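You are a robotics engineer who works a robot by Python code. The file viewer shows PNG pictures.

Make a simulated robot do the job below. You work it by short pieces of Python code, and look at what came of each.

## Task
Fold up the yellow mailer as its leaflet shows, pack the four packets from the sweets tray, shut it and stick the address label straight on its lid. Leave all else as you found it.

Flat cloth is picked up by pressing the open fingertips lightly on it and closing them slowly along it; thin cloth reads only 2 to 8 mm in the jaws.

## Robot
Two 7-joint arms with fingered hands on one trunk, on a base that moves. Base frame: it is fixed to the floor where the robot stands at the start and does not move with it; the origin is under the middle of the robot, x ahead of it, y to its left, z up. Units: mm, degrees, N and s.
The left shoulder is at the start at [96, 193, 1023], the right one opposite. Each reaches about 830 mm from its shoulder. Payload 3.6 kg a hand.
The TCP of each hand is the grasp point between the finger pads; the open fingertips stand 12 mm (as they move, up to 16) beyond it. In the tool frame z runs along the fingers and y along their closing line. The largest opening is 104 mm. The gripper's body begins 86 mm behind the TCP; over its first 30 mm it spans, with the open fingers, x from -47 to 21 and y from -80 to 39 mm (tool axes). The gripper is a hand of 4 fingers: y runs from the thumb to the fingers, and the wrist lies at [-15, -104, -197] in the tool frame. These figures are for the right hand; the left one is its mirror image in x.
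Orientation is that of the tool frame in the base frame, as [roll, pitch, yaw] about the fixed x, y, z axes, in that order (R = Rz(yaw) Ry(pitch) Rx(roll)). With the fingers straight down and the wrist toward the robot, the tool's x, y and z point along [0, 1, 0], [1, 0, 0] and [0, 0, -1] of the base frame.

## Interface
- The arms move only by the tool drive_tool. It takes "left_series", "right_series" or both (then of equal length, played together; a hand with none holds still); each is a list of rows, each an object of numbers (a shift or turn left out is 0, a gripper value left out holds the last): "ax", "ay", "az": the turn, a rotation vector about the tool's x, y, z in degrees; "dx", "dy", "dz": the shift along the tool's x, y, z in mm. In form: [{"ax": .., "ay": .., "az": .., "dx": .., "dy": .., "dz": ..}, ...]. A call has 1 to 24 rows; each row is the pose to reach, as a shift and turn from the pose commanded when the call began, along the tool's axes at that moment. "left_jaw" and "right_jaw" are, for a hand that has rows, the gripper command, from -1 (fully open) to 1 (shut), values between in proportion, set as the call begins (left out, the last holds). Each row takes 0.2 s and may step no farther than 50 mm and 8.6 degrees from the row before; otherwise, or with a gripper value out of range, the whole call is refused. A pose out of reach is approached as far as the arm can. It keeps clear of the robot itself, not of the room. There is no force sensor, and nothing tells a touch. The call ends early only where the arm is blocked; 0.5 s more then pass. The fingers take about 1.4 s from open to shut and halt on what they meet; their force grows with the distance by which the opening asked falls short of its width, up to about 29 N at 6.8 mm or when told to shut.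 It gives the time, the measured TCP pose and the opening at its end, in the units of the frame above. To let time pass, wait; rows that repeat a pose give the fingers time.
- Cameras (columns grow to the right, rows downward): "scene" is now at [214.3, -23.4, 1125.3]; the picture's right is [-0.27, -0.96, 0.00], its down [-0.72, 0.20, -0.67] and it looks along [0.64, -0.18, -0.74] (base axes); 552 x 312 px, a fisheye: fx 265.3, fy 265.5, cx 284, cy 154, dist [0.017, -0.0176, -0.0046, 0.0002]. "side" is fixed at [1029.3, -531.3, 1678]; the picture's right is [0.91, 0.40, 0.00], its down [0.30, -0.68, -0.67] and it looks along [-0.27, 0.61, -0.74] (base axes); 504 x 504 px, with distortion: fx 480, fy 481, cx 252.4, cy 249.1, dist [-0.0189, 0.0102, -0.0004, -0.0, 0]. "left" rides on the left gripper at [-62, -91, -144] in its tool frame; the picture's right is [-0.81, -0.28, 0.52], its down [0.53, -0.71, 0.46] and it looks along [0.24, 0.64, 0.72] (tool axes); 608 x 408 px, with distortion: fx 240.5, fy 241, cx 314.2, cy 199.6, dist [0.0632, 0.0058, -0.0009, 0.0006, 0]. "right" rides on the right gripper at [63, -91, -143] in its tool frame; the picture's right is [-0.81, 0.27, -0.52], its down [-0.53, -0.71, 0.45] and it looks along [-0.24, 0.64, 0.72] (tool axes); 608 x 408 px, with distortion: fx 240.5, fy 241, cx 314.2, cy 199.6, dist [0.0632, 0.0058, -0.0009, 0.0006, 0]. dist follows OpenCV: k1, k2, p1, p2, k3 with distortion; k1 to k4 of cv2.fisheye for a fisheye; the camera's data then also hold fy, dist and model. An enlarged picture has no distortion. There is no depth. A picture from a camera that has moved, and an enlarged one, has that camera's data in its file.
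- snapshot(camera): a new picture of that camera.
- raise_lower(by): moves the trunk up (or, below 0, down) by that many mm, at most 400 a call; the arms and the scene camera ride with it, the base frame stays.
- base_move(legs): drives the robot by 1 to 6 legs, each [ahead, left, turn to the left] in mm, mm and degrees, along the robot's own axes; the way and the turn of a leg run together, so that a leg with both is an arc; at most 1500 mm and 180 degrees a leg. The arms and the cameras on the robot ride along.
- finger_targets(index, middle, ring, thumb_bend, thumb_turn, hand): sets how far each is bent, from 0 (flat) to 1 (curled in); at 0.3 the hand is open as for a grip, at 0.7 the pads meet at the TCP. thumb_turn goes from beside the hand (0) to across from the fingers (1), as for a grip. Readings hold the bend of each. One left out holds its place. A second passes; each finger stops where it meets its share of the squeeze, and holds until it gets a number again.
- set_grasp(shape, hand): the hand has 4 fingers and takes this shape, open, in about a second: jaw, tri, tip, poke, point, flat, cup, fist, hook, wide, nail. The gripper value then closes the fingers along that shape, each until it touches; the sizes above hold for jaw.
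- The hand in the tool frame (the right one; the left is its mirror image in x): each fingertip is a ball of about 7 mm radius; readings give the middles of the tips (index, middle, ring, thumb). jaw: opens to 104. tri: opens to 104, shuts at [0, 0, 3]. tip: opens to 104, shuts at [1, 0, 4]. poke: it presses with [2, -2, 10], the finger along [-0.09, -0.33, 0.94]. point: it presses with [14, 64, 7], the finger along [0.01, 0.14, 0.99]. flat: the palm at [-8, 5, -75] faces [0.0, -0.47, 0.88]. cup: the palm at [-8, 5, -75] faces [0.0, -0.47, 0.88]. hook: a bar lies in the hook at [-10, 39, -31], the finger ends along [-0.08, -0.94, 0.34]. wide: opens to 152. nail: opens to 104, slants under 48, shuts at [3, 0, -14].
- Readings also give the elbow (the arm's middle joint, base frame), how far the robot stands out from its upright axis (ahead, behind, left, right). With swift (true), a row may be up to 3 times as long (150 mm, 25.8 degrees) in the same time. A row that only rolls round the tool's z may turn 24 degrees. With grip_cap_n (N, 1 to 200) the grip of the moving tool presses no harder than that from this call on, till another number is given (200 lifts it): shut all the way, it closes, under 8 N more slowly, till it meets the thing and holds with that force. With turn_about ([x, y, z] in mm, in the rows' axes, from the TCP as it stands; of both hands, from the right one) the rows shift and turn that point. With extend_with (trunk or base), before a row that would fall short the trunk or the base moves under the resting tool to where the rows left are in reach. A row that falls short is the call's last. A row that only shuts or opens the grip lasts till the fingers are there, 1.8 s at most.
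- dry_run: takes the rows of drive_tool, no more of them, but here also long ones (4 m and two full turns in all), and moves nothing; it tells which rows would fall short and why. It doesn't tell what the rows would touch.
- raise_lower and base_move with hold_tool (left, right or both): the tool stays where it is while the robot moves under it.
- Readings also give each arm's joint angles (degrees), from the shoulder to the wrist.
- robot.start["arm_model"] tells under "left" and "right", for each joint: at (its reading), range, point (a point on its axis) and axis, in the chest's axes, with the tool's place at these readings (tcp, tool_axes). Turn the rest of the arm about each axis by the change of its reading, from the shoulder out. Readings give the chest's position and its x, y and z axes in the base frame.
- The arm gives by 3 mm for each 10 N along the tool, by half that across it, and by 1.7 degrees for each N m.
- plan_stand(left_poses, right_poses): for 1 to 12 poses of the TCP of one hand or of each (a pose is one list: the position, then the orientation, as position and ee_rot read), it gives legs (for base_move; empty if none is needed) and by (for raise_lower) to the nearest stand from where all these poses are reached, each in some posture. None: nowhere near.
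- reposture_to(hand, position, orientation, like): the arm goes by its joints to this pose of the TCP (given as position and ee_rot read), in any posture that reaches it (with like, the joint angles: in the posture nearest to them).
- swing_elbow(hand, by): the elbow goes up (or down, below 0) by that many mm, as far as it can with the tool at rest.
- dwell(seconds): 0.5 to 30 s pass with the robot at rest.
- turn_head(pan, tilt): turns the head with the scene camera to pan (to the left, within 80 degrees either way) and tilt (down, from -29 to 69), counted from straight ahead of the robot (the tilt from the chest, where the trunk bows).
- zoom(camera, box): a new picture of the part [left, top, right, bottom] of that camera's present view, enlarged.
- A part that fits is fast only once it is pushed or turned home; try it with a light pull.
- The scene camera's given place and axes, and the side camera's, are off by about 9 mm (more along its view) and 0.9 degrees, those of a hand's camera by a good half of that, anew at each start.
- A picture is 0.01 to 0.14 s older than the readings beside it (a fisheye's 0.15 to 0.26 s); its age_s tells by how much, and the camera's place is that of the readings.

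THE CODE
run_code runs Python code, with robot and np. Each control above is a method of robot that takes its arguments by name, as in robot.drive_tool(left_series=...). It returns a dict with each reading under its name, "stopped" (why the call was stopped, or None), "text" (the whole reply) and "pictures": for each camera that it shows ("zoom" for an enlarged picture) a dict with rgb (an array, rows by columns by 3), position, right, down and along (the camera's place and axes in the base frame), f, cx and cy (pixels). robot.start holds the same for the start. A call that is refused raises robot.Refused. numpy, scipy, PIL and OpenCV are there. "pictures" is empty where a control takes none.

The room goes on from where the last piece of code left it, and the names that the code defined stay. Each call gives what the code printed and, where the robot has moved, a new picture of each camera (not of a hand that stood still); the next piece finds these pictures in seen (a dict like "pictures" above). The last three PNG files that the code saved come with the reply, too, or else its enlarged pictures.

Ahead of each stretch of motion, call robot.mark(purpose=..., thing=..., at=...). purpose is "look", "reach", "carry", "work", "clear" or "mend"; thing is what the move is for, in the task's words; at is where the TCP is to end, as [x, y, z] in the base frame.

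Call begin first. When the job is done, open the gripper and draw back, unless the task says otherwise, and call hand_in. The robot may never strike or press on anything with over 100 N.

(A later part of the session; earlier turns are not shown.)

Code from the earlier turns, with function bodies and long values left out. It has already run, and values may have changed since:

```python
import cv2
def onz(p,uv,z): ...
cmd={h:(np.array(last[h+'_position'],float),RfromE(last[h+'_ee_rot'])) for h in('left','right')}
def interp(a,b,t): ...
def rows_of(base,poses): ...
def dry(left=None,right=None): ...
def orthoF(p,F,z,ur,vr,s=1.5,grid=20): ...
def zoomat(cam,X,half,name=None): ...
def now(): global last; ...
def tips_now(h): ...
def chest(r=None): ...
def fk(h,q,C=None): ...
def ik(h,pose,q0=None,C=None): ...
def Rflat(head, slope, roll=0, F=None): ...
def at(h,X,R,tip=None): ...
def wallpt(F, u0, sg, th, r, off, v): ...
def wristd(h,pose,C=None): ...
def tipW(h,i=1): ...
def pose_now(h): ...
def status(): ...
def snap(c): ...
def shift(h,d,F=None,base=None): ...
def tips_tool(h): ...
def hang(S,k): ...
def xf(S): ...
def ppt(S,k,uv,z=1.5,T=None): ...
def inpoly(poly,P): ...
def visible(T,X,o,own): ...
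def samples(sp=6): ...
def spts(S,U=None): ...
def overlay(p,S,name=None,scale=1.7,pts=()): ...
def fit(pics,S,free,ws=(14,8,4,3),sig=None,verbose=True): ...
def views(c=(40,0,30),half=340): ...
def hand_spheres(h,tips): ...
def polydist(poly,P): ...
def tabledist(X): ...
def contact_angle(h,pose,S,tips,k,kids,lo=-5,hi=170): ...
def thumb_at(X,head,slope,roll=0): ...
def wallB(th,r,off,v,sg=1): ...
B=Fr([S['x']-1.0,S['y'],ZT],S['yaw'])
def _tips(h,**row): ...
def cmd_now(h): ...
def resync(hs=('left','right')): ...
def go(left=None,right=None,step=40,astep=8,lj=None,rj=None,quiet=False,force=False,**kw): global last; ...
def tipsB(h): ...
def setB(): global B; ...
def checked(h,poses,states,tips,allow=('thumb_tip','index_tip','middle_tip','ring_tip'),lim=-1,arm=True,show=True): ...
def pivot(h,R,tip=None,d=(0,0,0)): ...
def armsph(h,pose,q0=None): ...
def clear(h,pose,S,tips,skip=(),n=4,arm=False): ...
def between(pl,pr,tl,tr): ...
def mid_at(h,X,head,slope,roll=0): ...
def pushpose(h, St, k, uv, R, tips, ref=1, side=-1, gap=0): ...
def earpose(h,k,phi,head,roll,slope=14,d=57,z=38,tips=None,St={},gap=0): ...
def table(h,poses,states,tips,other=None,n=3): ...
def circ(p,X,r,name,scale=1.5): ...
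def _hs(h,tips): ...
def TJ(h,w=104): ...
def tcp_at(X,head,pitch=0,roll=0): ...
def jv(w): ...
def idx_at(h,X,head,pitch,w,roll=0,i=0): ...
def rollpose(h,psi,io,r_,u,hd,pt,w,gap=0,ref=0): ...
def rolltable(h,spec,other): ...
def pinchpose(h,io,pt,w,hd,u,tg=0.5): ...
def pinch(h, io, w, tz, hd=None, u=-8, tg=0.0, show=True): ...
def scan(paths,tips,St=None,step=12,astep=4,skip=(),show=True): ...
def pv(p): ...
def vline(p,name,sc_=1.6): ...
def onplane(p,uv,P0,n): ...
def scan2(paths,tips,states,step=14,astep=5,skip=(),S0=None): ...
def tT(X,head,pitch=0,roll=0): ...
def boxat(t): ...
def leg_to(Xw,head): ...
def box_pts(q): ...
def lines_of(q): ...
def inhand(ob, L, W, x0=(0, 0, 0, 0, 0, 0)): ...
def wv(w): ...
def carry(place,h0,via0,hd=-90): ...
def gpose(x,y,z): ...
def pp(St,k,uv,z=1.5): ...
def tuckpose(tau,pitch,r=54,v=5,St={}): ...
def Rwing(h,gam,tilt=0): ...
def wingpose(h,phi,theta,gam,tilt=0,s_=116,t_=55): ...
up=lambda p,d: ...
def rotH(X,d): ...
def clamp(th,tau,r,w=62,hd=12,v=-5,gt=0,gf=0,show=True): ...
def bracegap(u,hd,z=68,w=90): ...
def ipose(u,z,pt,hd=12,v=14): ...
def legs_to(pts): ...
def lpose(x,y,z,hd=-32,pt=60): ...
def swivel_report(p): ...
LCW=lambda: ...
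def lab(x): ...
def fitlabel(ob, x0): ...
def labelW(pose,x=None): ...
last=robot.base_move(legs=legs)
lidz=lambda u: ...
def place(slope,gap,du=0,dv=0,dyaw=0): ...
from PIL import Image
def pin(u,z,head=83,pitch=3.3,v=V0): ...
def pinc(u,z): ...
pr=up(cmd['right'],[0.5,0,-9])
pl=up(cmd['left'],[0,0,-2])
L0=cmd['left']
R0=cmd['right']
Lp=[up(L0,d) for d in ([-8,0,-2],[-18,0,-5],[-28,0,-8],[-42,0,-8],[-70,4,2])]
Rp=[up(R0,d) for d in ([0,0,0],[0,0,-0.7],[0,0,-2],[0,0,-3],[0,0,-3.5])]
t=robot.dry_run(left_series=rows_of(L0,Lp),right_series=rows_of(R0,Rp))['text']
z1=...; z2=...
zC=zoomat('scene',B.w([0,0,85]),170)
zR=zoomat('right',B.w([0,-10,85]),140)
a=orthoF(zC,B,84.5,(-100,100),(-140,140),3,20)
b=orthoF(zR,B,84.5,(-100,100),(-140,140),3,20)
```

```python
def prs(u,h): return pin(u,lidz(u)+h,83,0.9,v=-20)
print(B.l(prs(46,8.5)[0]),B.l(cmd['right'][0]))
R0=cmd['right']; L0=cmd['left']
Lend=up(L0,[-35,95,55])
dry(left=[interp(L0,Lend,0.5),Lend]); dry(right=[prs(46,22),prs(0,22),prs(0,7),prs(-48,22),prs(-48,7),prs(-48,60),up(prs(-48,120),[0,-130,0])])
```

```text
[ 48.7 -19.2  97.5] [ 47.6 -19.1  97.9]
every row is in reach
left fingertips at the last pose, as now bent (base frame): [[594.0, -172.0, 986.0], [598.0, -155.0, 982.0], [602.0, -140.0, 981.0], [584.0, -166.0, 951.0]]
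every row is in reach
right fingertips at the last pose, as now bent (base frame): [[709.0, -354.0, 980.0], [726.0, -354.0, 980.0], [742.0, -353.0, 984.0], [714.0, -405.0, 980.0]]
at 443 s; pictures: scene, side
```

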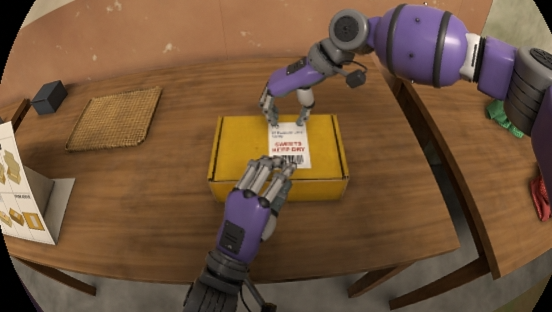

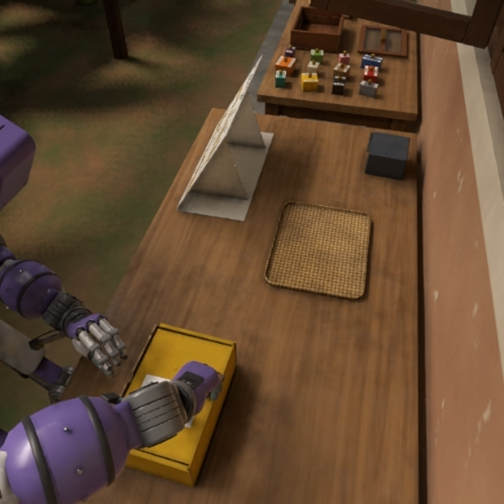

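```python
robot.mark(purpose='work',thing='address label',at=[float(x) for x in prs(0,7)[0]])
a=up(R0,[0,0,-2])
Rp=[a,a,a,up(R0,[0,0,14])]
go(left=[interp(L0,Lend,t) for t in (0.2,0.5,0.8,1)],right=Rp,step=45,quiet=True)
m=prs(-4,6.5)
go(right=[prs(25,25),prs(0,22),prs(-4,14),m,m,m,m],step=30,rj=jv(12))
status(); print(np.round(tipsB('right'),1), last['right_fingertips'])
z1=zoomat('scene',B.w([0,-19,85]),130,'a.png'); z2=zoomat('right',B.w([0,-19,85]),100,'b.png')
```

```text
t=446.0 stopped=None
 left: [ 582.3 -166.1  961. ] rot [103.5   7.5  66.2] err [-1.2 -1.8  2.3] 0.2deg w=26.5 q=[-12.  15.  -6. 137. -22.  22.  41.] elbow [102. -31. 910.]
 right: [ 742.6 -244.3  874.4] rot [ 178.6    0.2 -179.7] err [ 0.9 -0.4  3.3] 0.5deg w=10.8 q=[ 119.   34. -106.   93.  112.  -41.  -38.] elbow [ 616. -592. 1144.]
 TEXT: ["right joints allow a turn about the tool's z of: [10.0, -140.0]"]
left pos [ 583.1 -167.4  959.2] err [-0.4 -3.1  0.5] rot err [-0.  -0.  -0.1] tip err [-0.4 -3.1  0.5]
right pos [ 742.7 -244.6  875.4] err [ 1.  -0.8  4.3] rot err [0.3 0.1 0.1] tip err [ 0.8 -0.9  4.8]
[[ -4.8  -9.6  95.3]
 [ 12.  -11.7  95.3]
 [ 28.4  -9.8  98.3]
 [ -2.  -27.1  97.2]] [[5.8, 9.0, 2.7], [-11.9, 10.2, 2.6], [-27.1, 14.5, 0.1], [1.3, -6.1, 0.9]]
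at 446 s; pictures: scene, right, left, side, a.png, b.png
```

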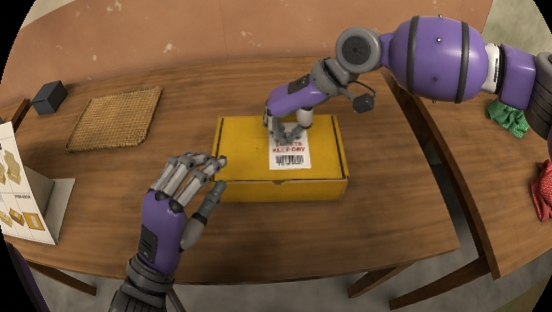

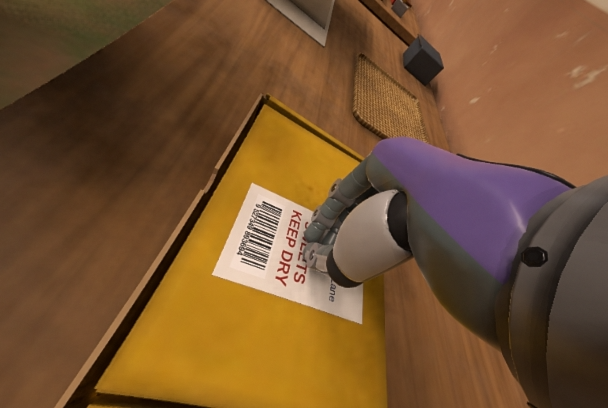

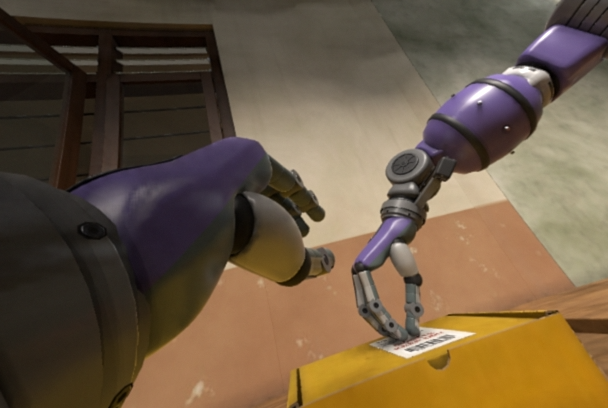

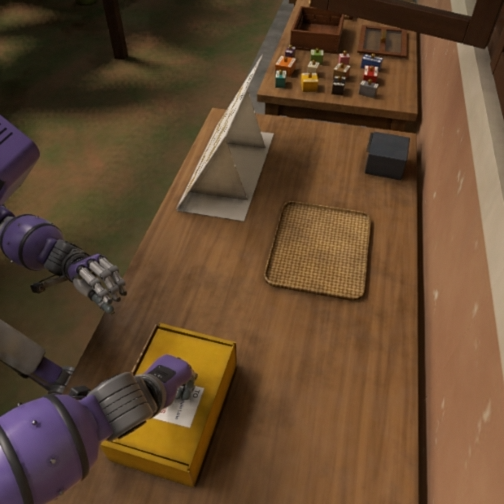

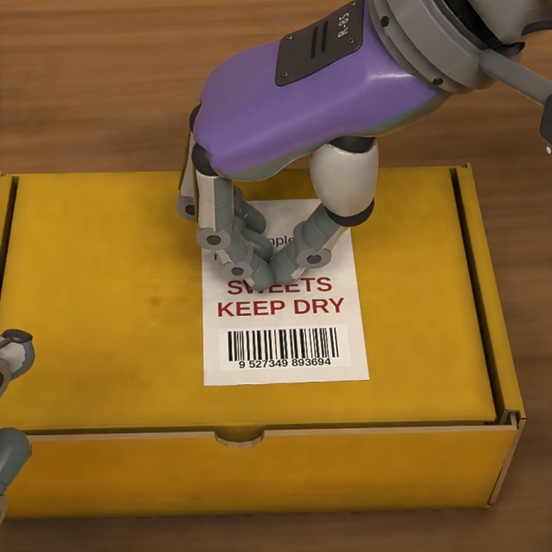

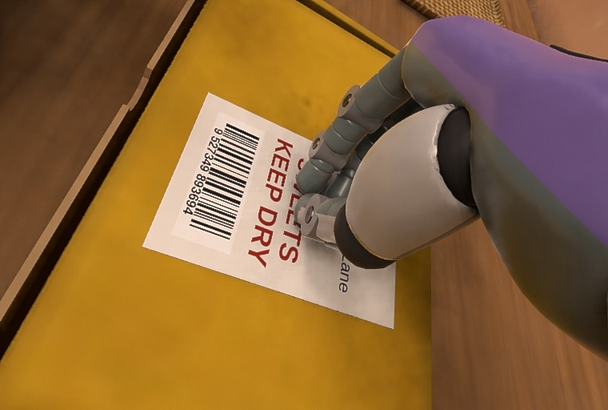

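```python
n=prs(-50,7.5)
robot.mark(purpose='work',thing='address label',at=[float(x) for x in n[0]])
go(right=[prs(-4,22)],step=30,quiet=True)
go(right=[prs(-28,25),prs(-47,22),prs(-50,14),n,n,n],step=30,rj=jv(36))
status(); print(np.round(tipsB('right'),1), last['right_fingertips'])
z1=zoomat('scene',B.w([0,-19,85]),130,'a.png'); z2=zoomat('left',B.w([0,-19,85]),100,'b.png')
```

```text
t=448.4 stopped=None
 left: [ 582.4 -166.   960.7] rot [103.5   7.5  66.2] err [-1.1 -1.7  2. ] 0.2deg w=26.5 q=[-12.  15.  -6. 138. -22.  22.  41.] elbow [101. -32. 909.]
 right: [ 697.2 -249.8  874.2] rot [ 179.3    0.1 -179.6] err [ 1.1 -0.1  3.4] 0.2deg w=36.8 q=[ 123.   37. -110.  105.  105.  -36.  -27.] elbow [ 609. -610. 1161.]
 TEXT: ["right joints allow a turn about the tool's z of: [10.0, -160.0]"]
left pos [ 583.3 -167.3  959.1] err [-0.2 -3.   0.3] rot err [-0.   0.  -0.1] tip err [-0.2 -3.   0.3]
right pos [ 698.  -248.9  874.8] err [1.9 0.9 4. ] rot err [-0.   0.1  0.1] tip err [1.8 0.9 3.9]
[[-48.3   6.7  94. ]
 [-31.4   4.6  93.9]
 [-15.4   3.5  97.9]
 [-48.8 -44.6  94. ]] [[5.9, 24.8, 4.5], [-10.7, 25.1, 4.1], [-27.0, 25.2, -0.5], [0.3, -25.7, 2.7]]
at 448 s; pictures: scene, right, side, a.png, b.png
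```

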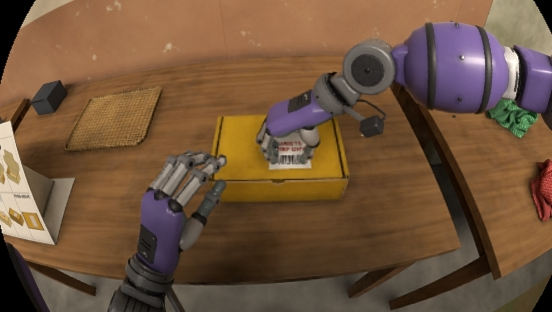

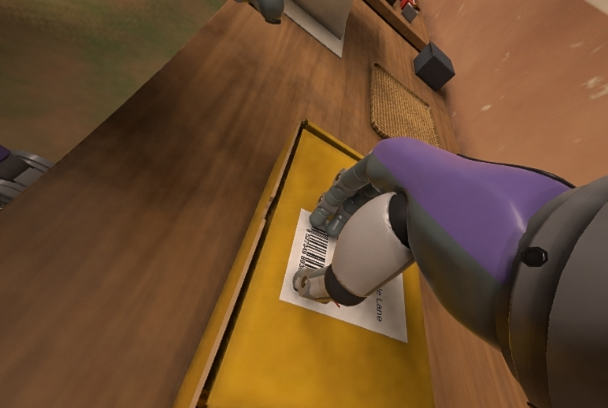

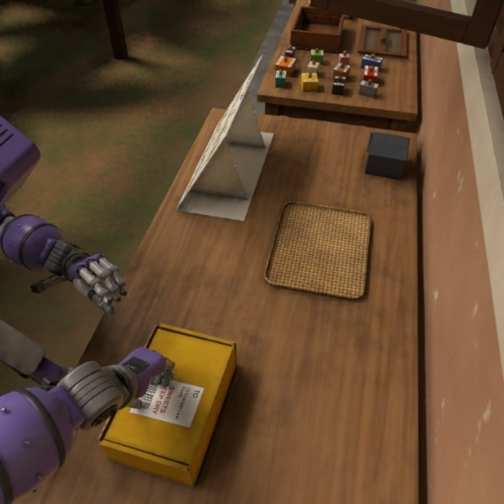

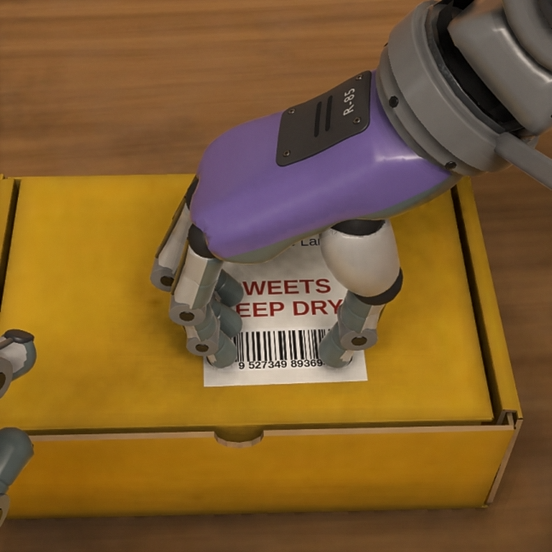

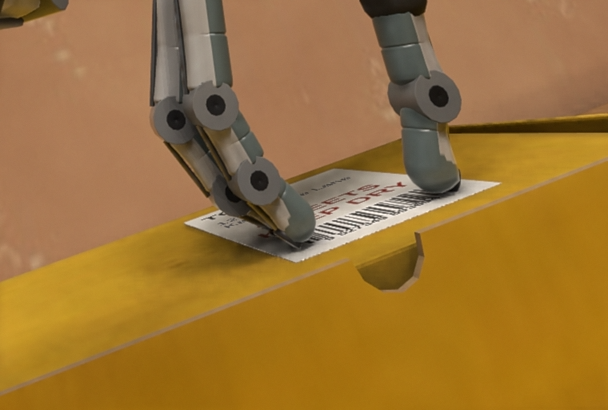

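```python
Rend=up(prs(-50,130),[-15,-140,0]); Le=up(cmd['left'],[0,25,25])
robot.mark(purpose='clear',thing='yellow mailer',at=[float(x) for x in Rend[0]])
dry(left=[cmd['left'],interp(cmd['left'],Le,0.5),Le],right=[prs(-50,35),up(prs(-50,85),[-5,-45,0]),Rend])
go(right=[prs(-50,35)],step=30,quiet=True)
go(left=[interp(cmd['left'],Le,0.4),Le],right=[up(prs(-50,85),[-5,-45,0]),Rend],step=35,lj=-1,rj=-1)
zC=zoomat('scene',B.w([0,0,50]),190,'a.png'); zS=zoomat('side',B.w([0,0,50]),190,'b.png')
a=orthoF(zC,B,84.5,(-100,100),(-140,140),3,20); b=orthoF(zS,B,84.5,(-100,100),(-140,140),3,20)
Image.fromarray(np.vstack([a,b])).save('c.png')
```

```text
every row is in reach
left fingertips at the last pose, as now bent (base frame): [[592.0, -147.0, 1015.0], [595.0, -131.0, 1007.0], [599.0, -115.0, 1006.0], [581.0, -141.0, 976.0]]
right fingertips at the last pose, as now bent (base frame): [[693.0, -366.0, 990.0], [710.0, -366.0, 990.0], [726.0, -365.0, 994.0], [699.0, -417.0, 990.0]]
t=451.4 stopped=None
 left: [ 579.6 -139.8  986.9] rot [103.6   7.6  66.1] err [-0.7 -0.3  3.2] 0.3deg w=151.3 q=[-14.  19.  -0. 142. -20.  20.  45.] elbow [ 99. -10. 919.]
 right: [ 700.7 -393.4  993.8] rot [ 178.9   -0.1 -179.7] err [ 1.6 -2.9  0.5] 0.2deg w=96.9 q=[ 132.   62. -100.  110.  121.  -60.  -44.] elbow [ 523. -716. 1191.]
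 TEXT: ["left joints allow a turn about the tool's z of: [90.0, -10.0]", "right joints allow a turn about the tool's z of: [180.0, -150.0]"]
at 452 s; pictures: scene, right, left, side, a.png, b.png, c.png
```

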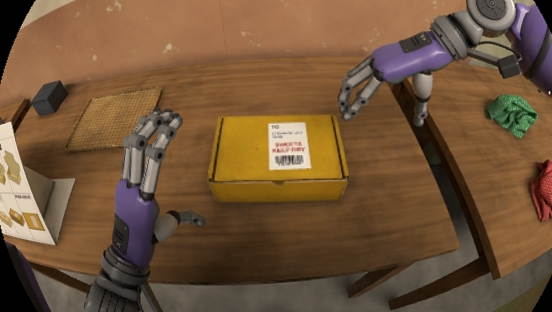

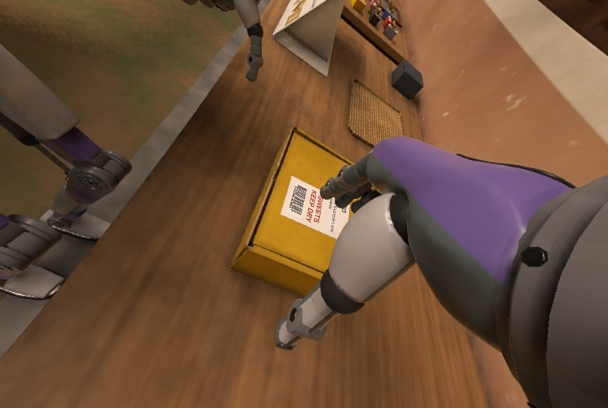

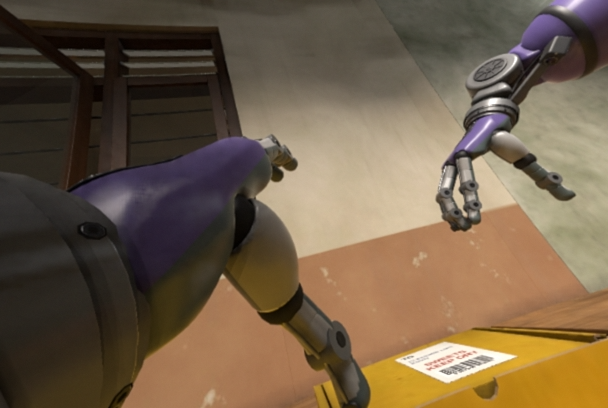

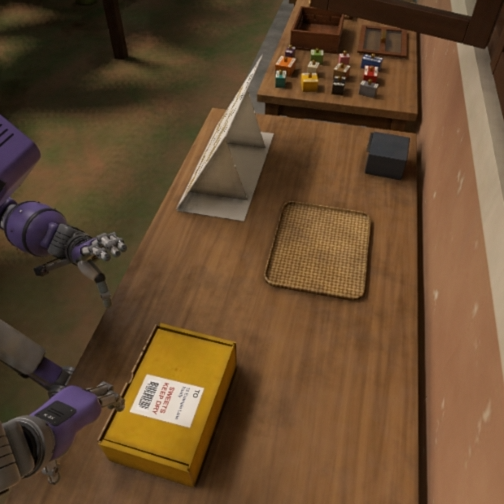

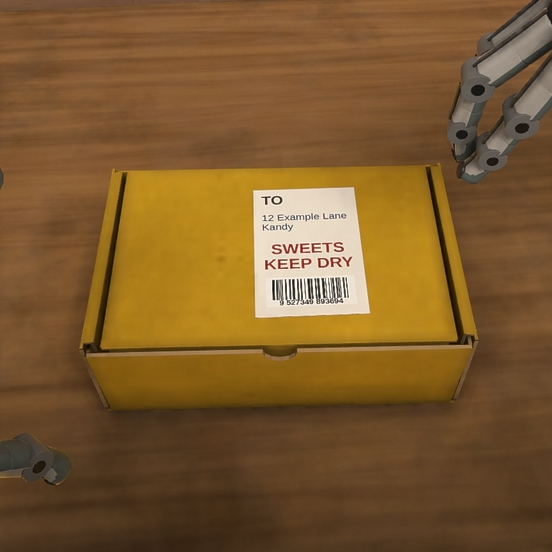

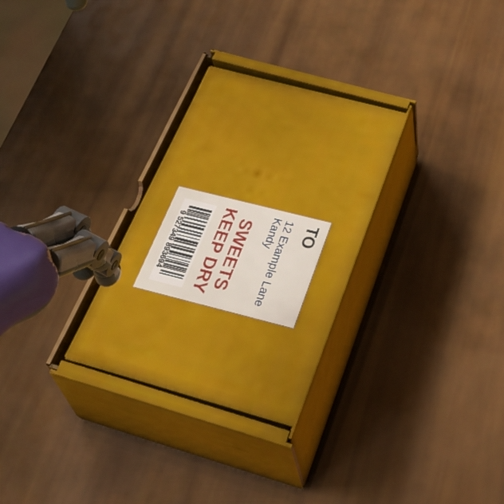

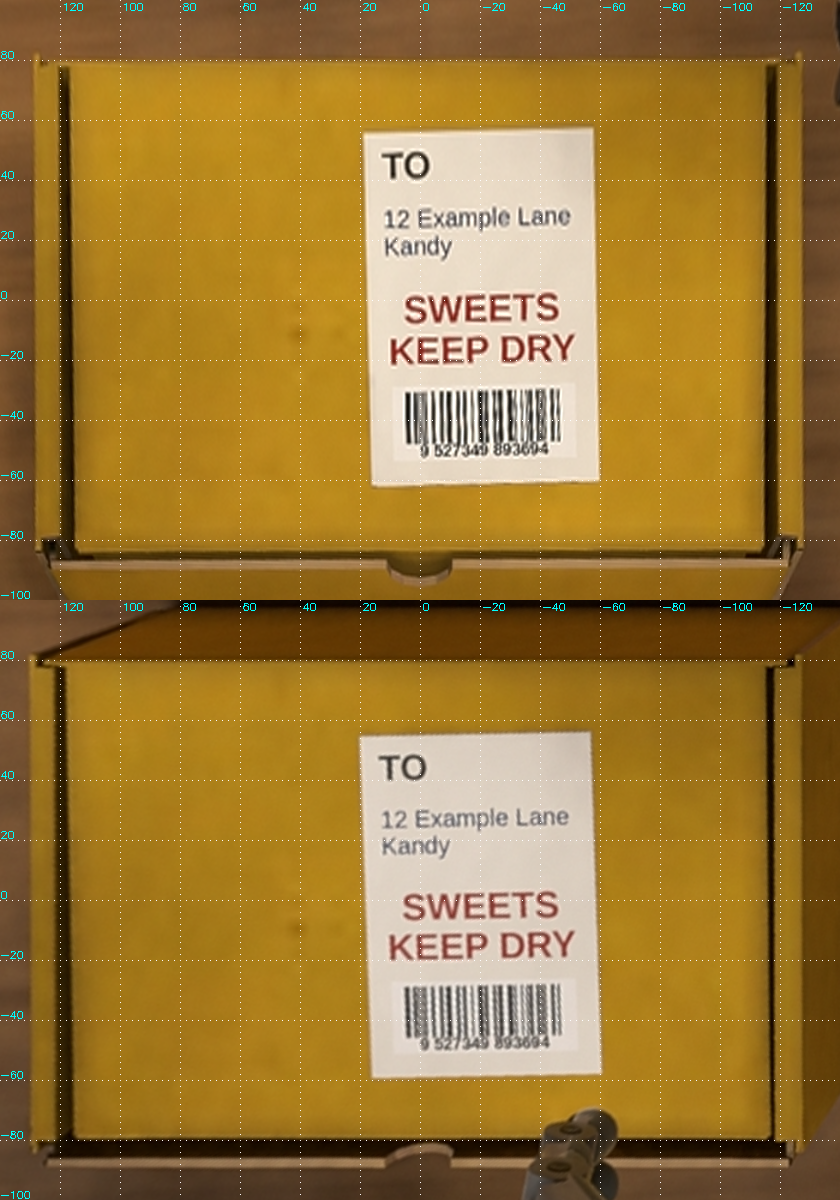

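```python
p0=robot.start['pictures']['side']['rgb']; p1=robot.snapshot(camera='side')['pictures']['side']['rgb']
Image.fromarray(cv2.resize(np.hstack([np.asarray(p0),np.asarray(p1)]).astype(np.uint8),None,fx=1.5,fy=1.5,interpolation=cv2.INTER_CUBIC)).save('a.png')
z=zoomat('left',B.w([0,-19,85]),110,'b.png')
print(np.round(tipsB('left'),0),np.round(tipsB('right'),0))
```

```text
[[-137.  106.  293.]
 [-127.  121.  290.]
 [-122.  136.  289.]
 [-180.  113.  132.]] [[ -60. -105.  215.]
 [ -43. -105.  214.]
 [ -27. -106.  218.]
 [ -69. -220.  215.]]
at 456 s; pictures: scene, side, a.png, b.png
```

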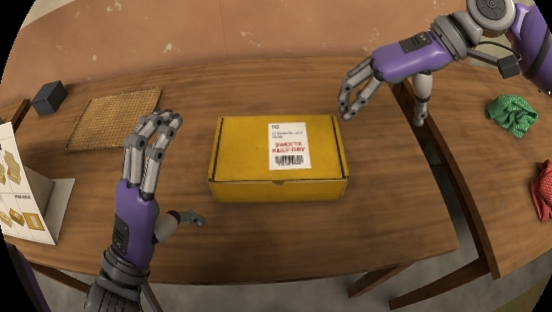

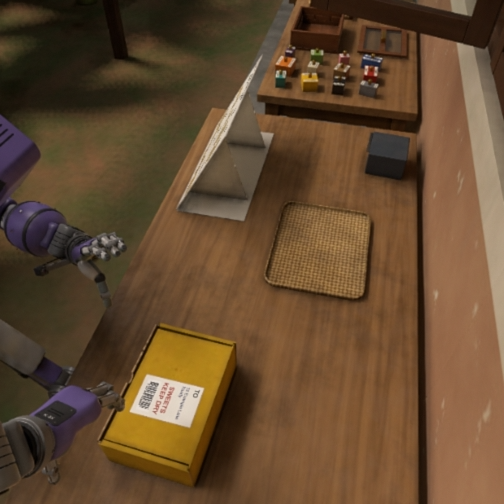

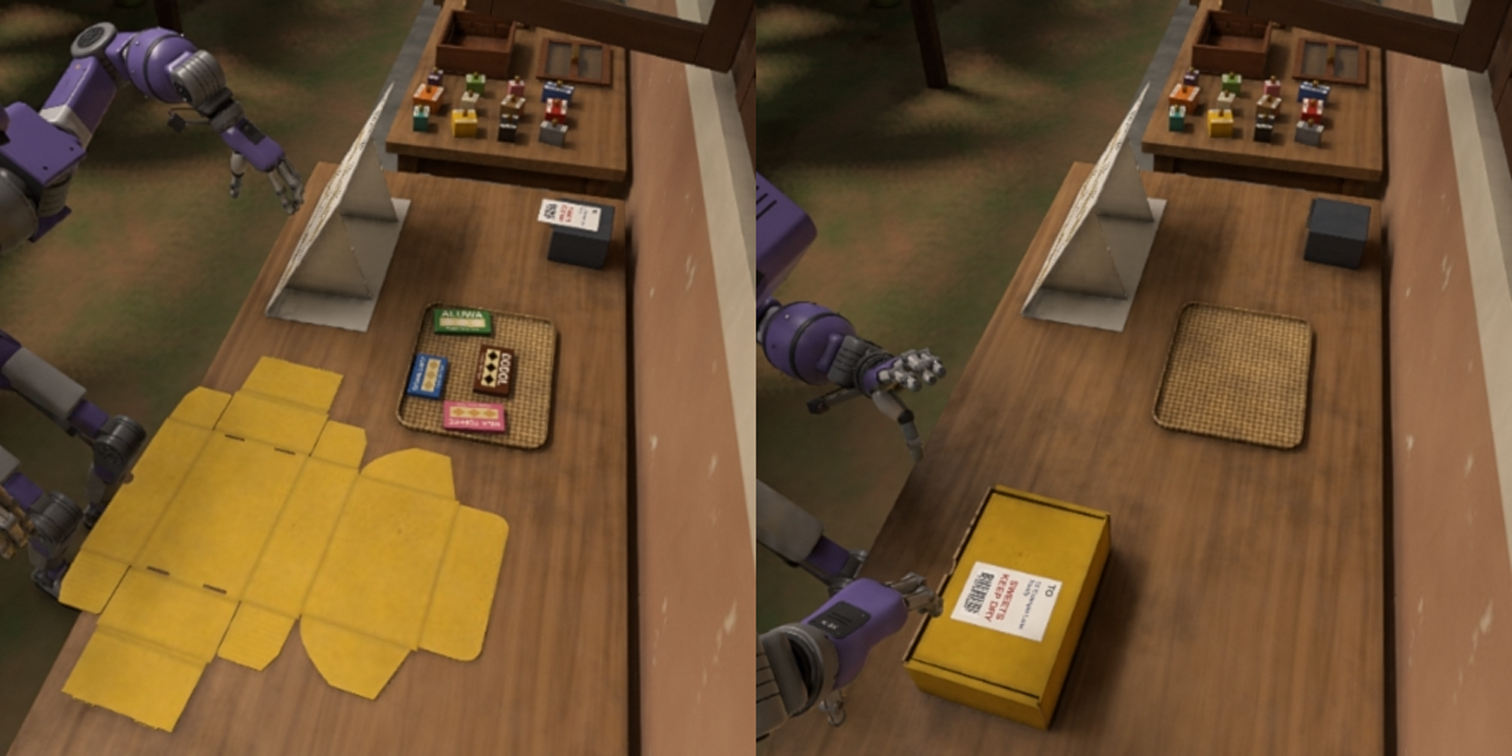

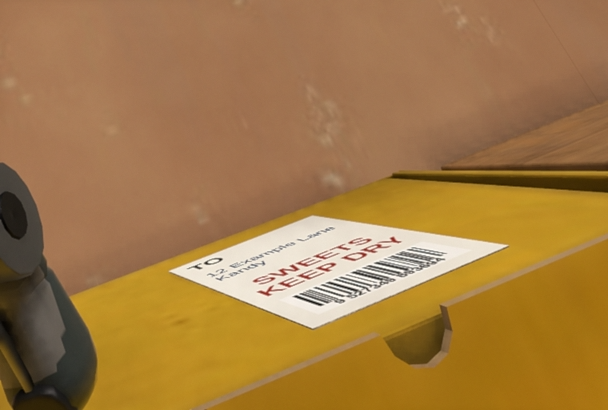

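Request:
hand_in()

```text
Handed in.
```

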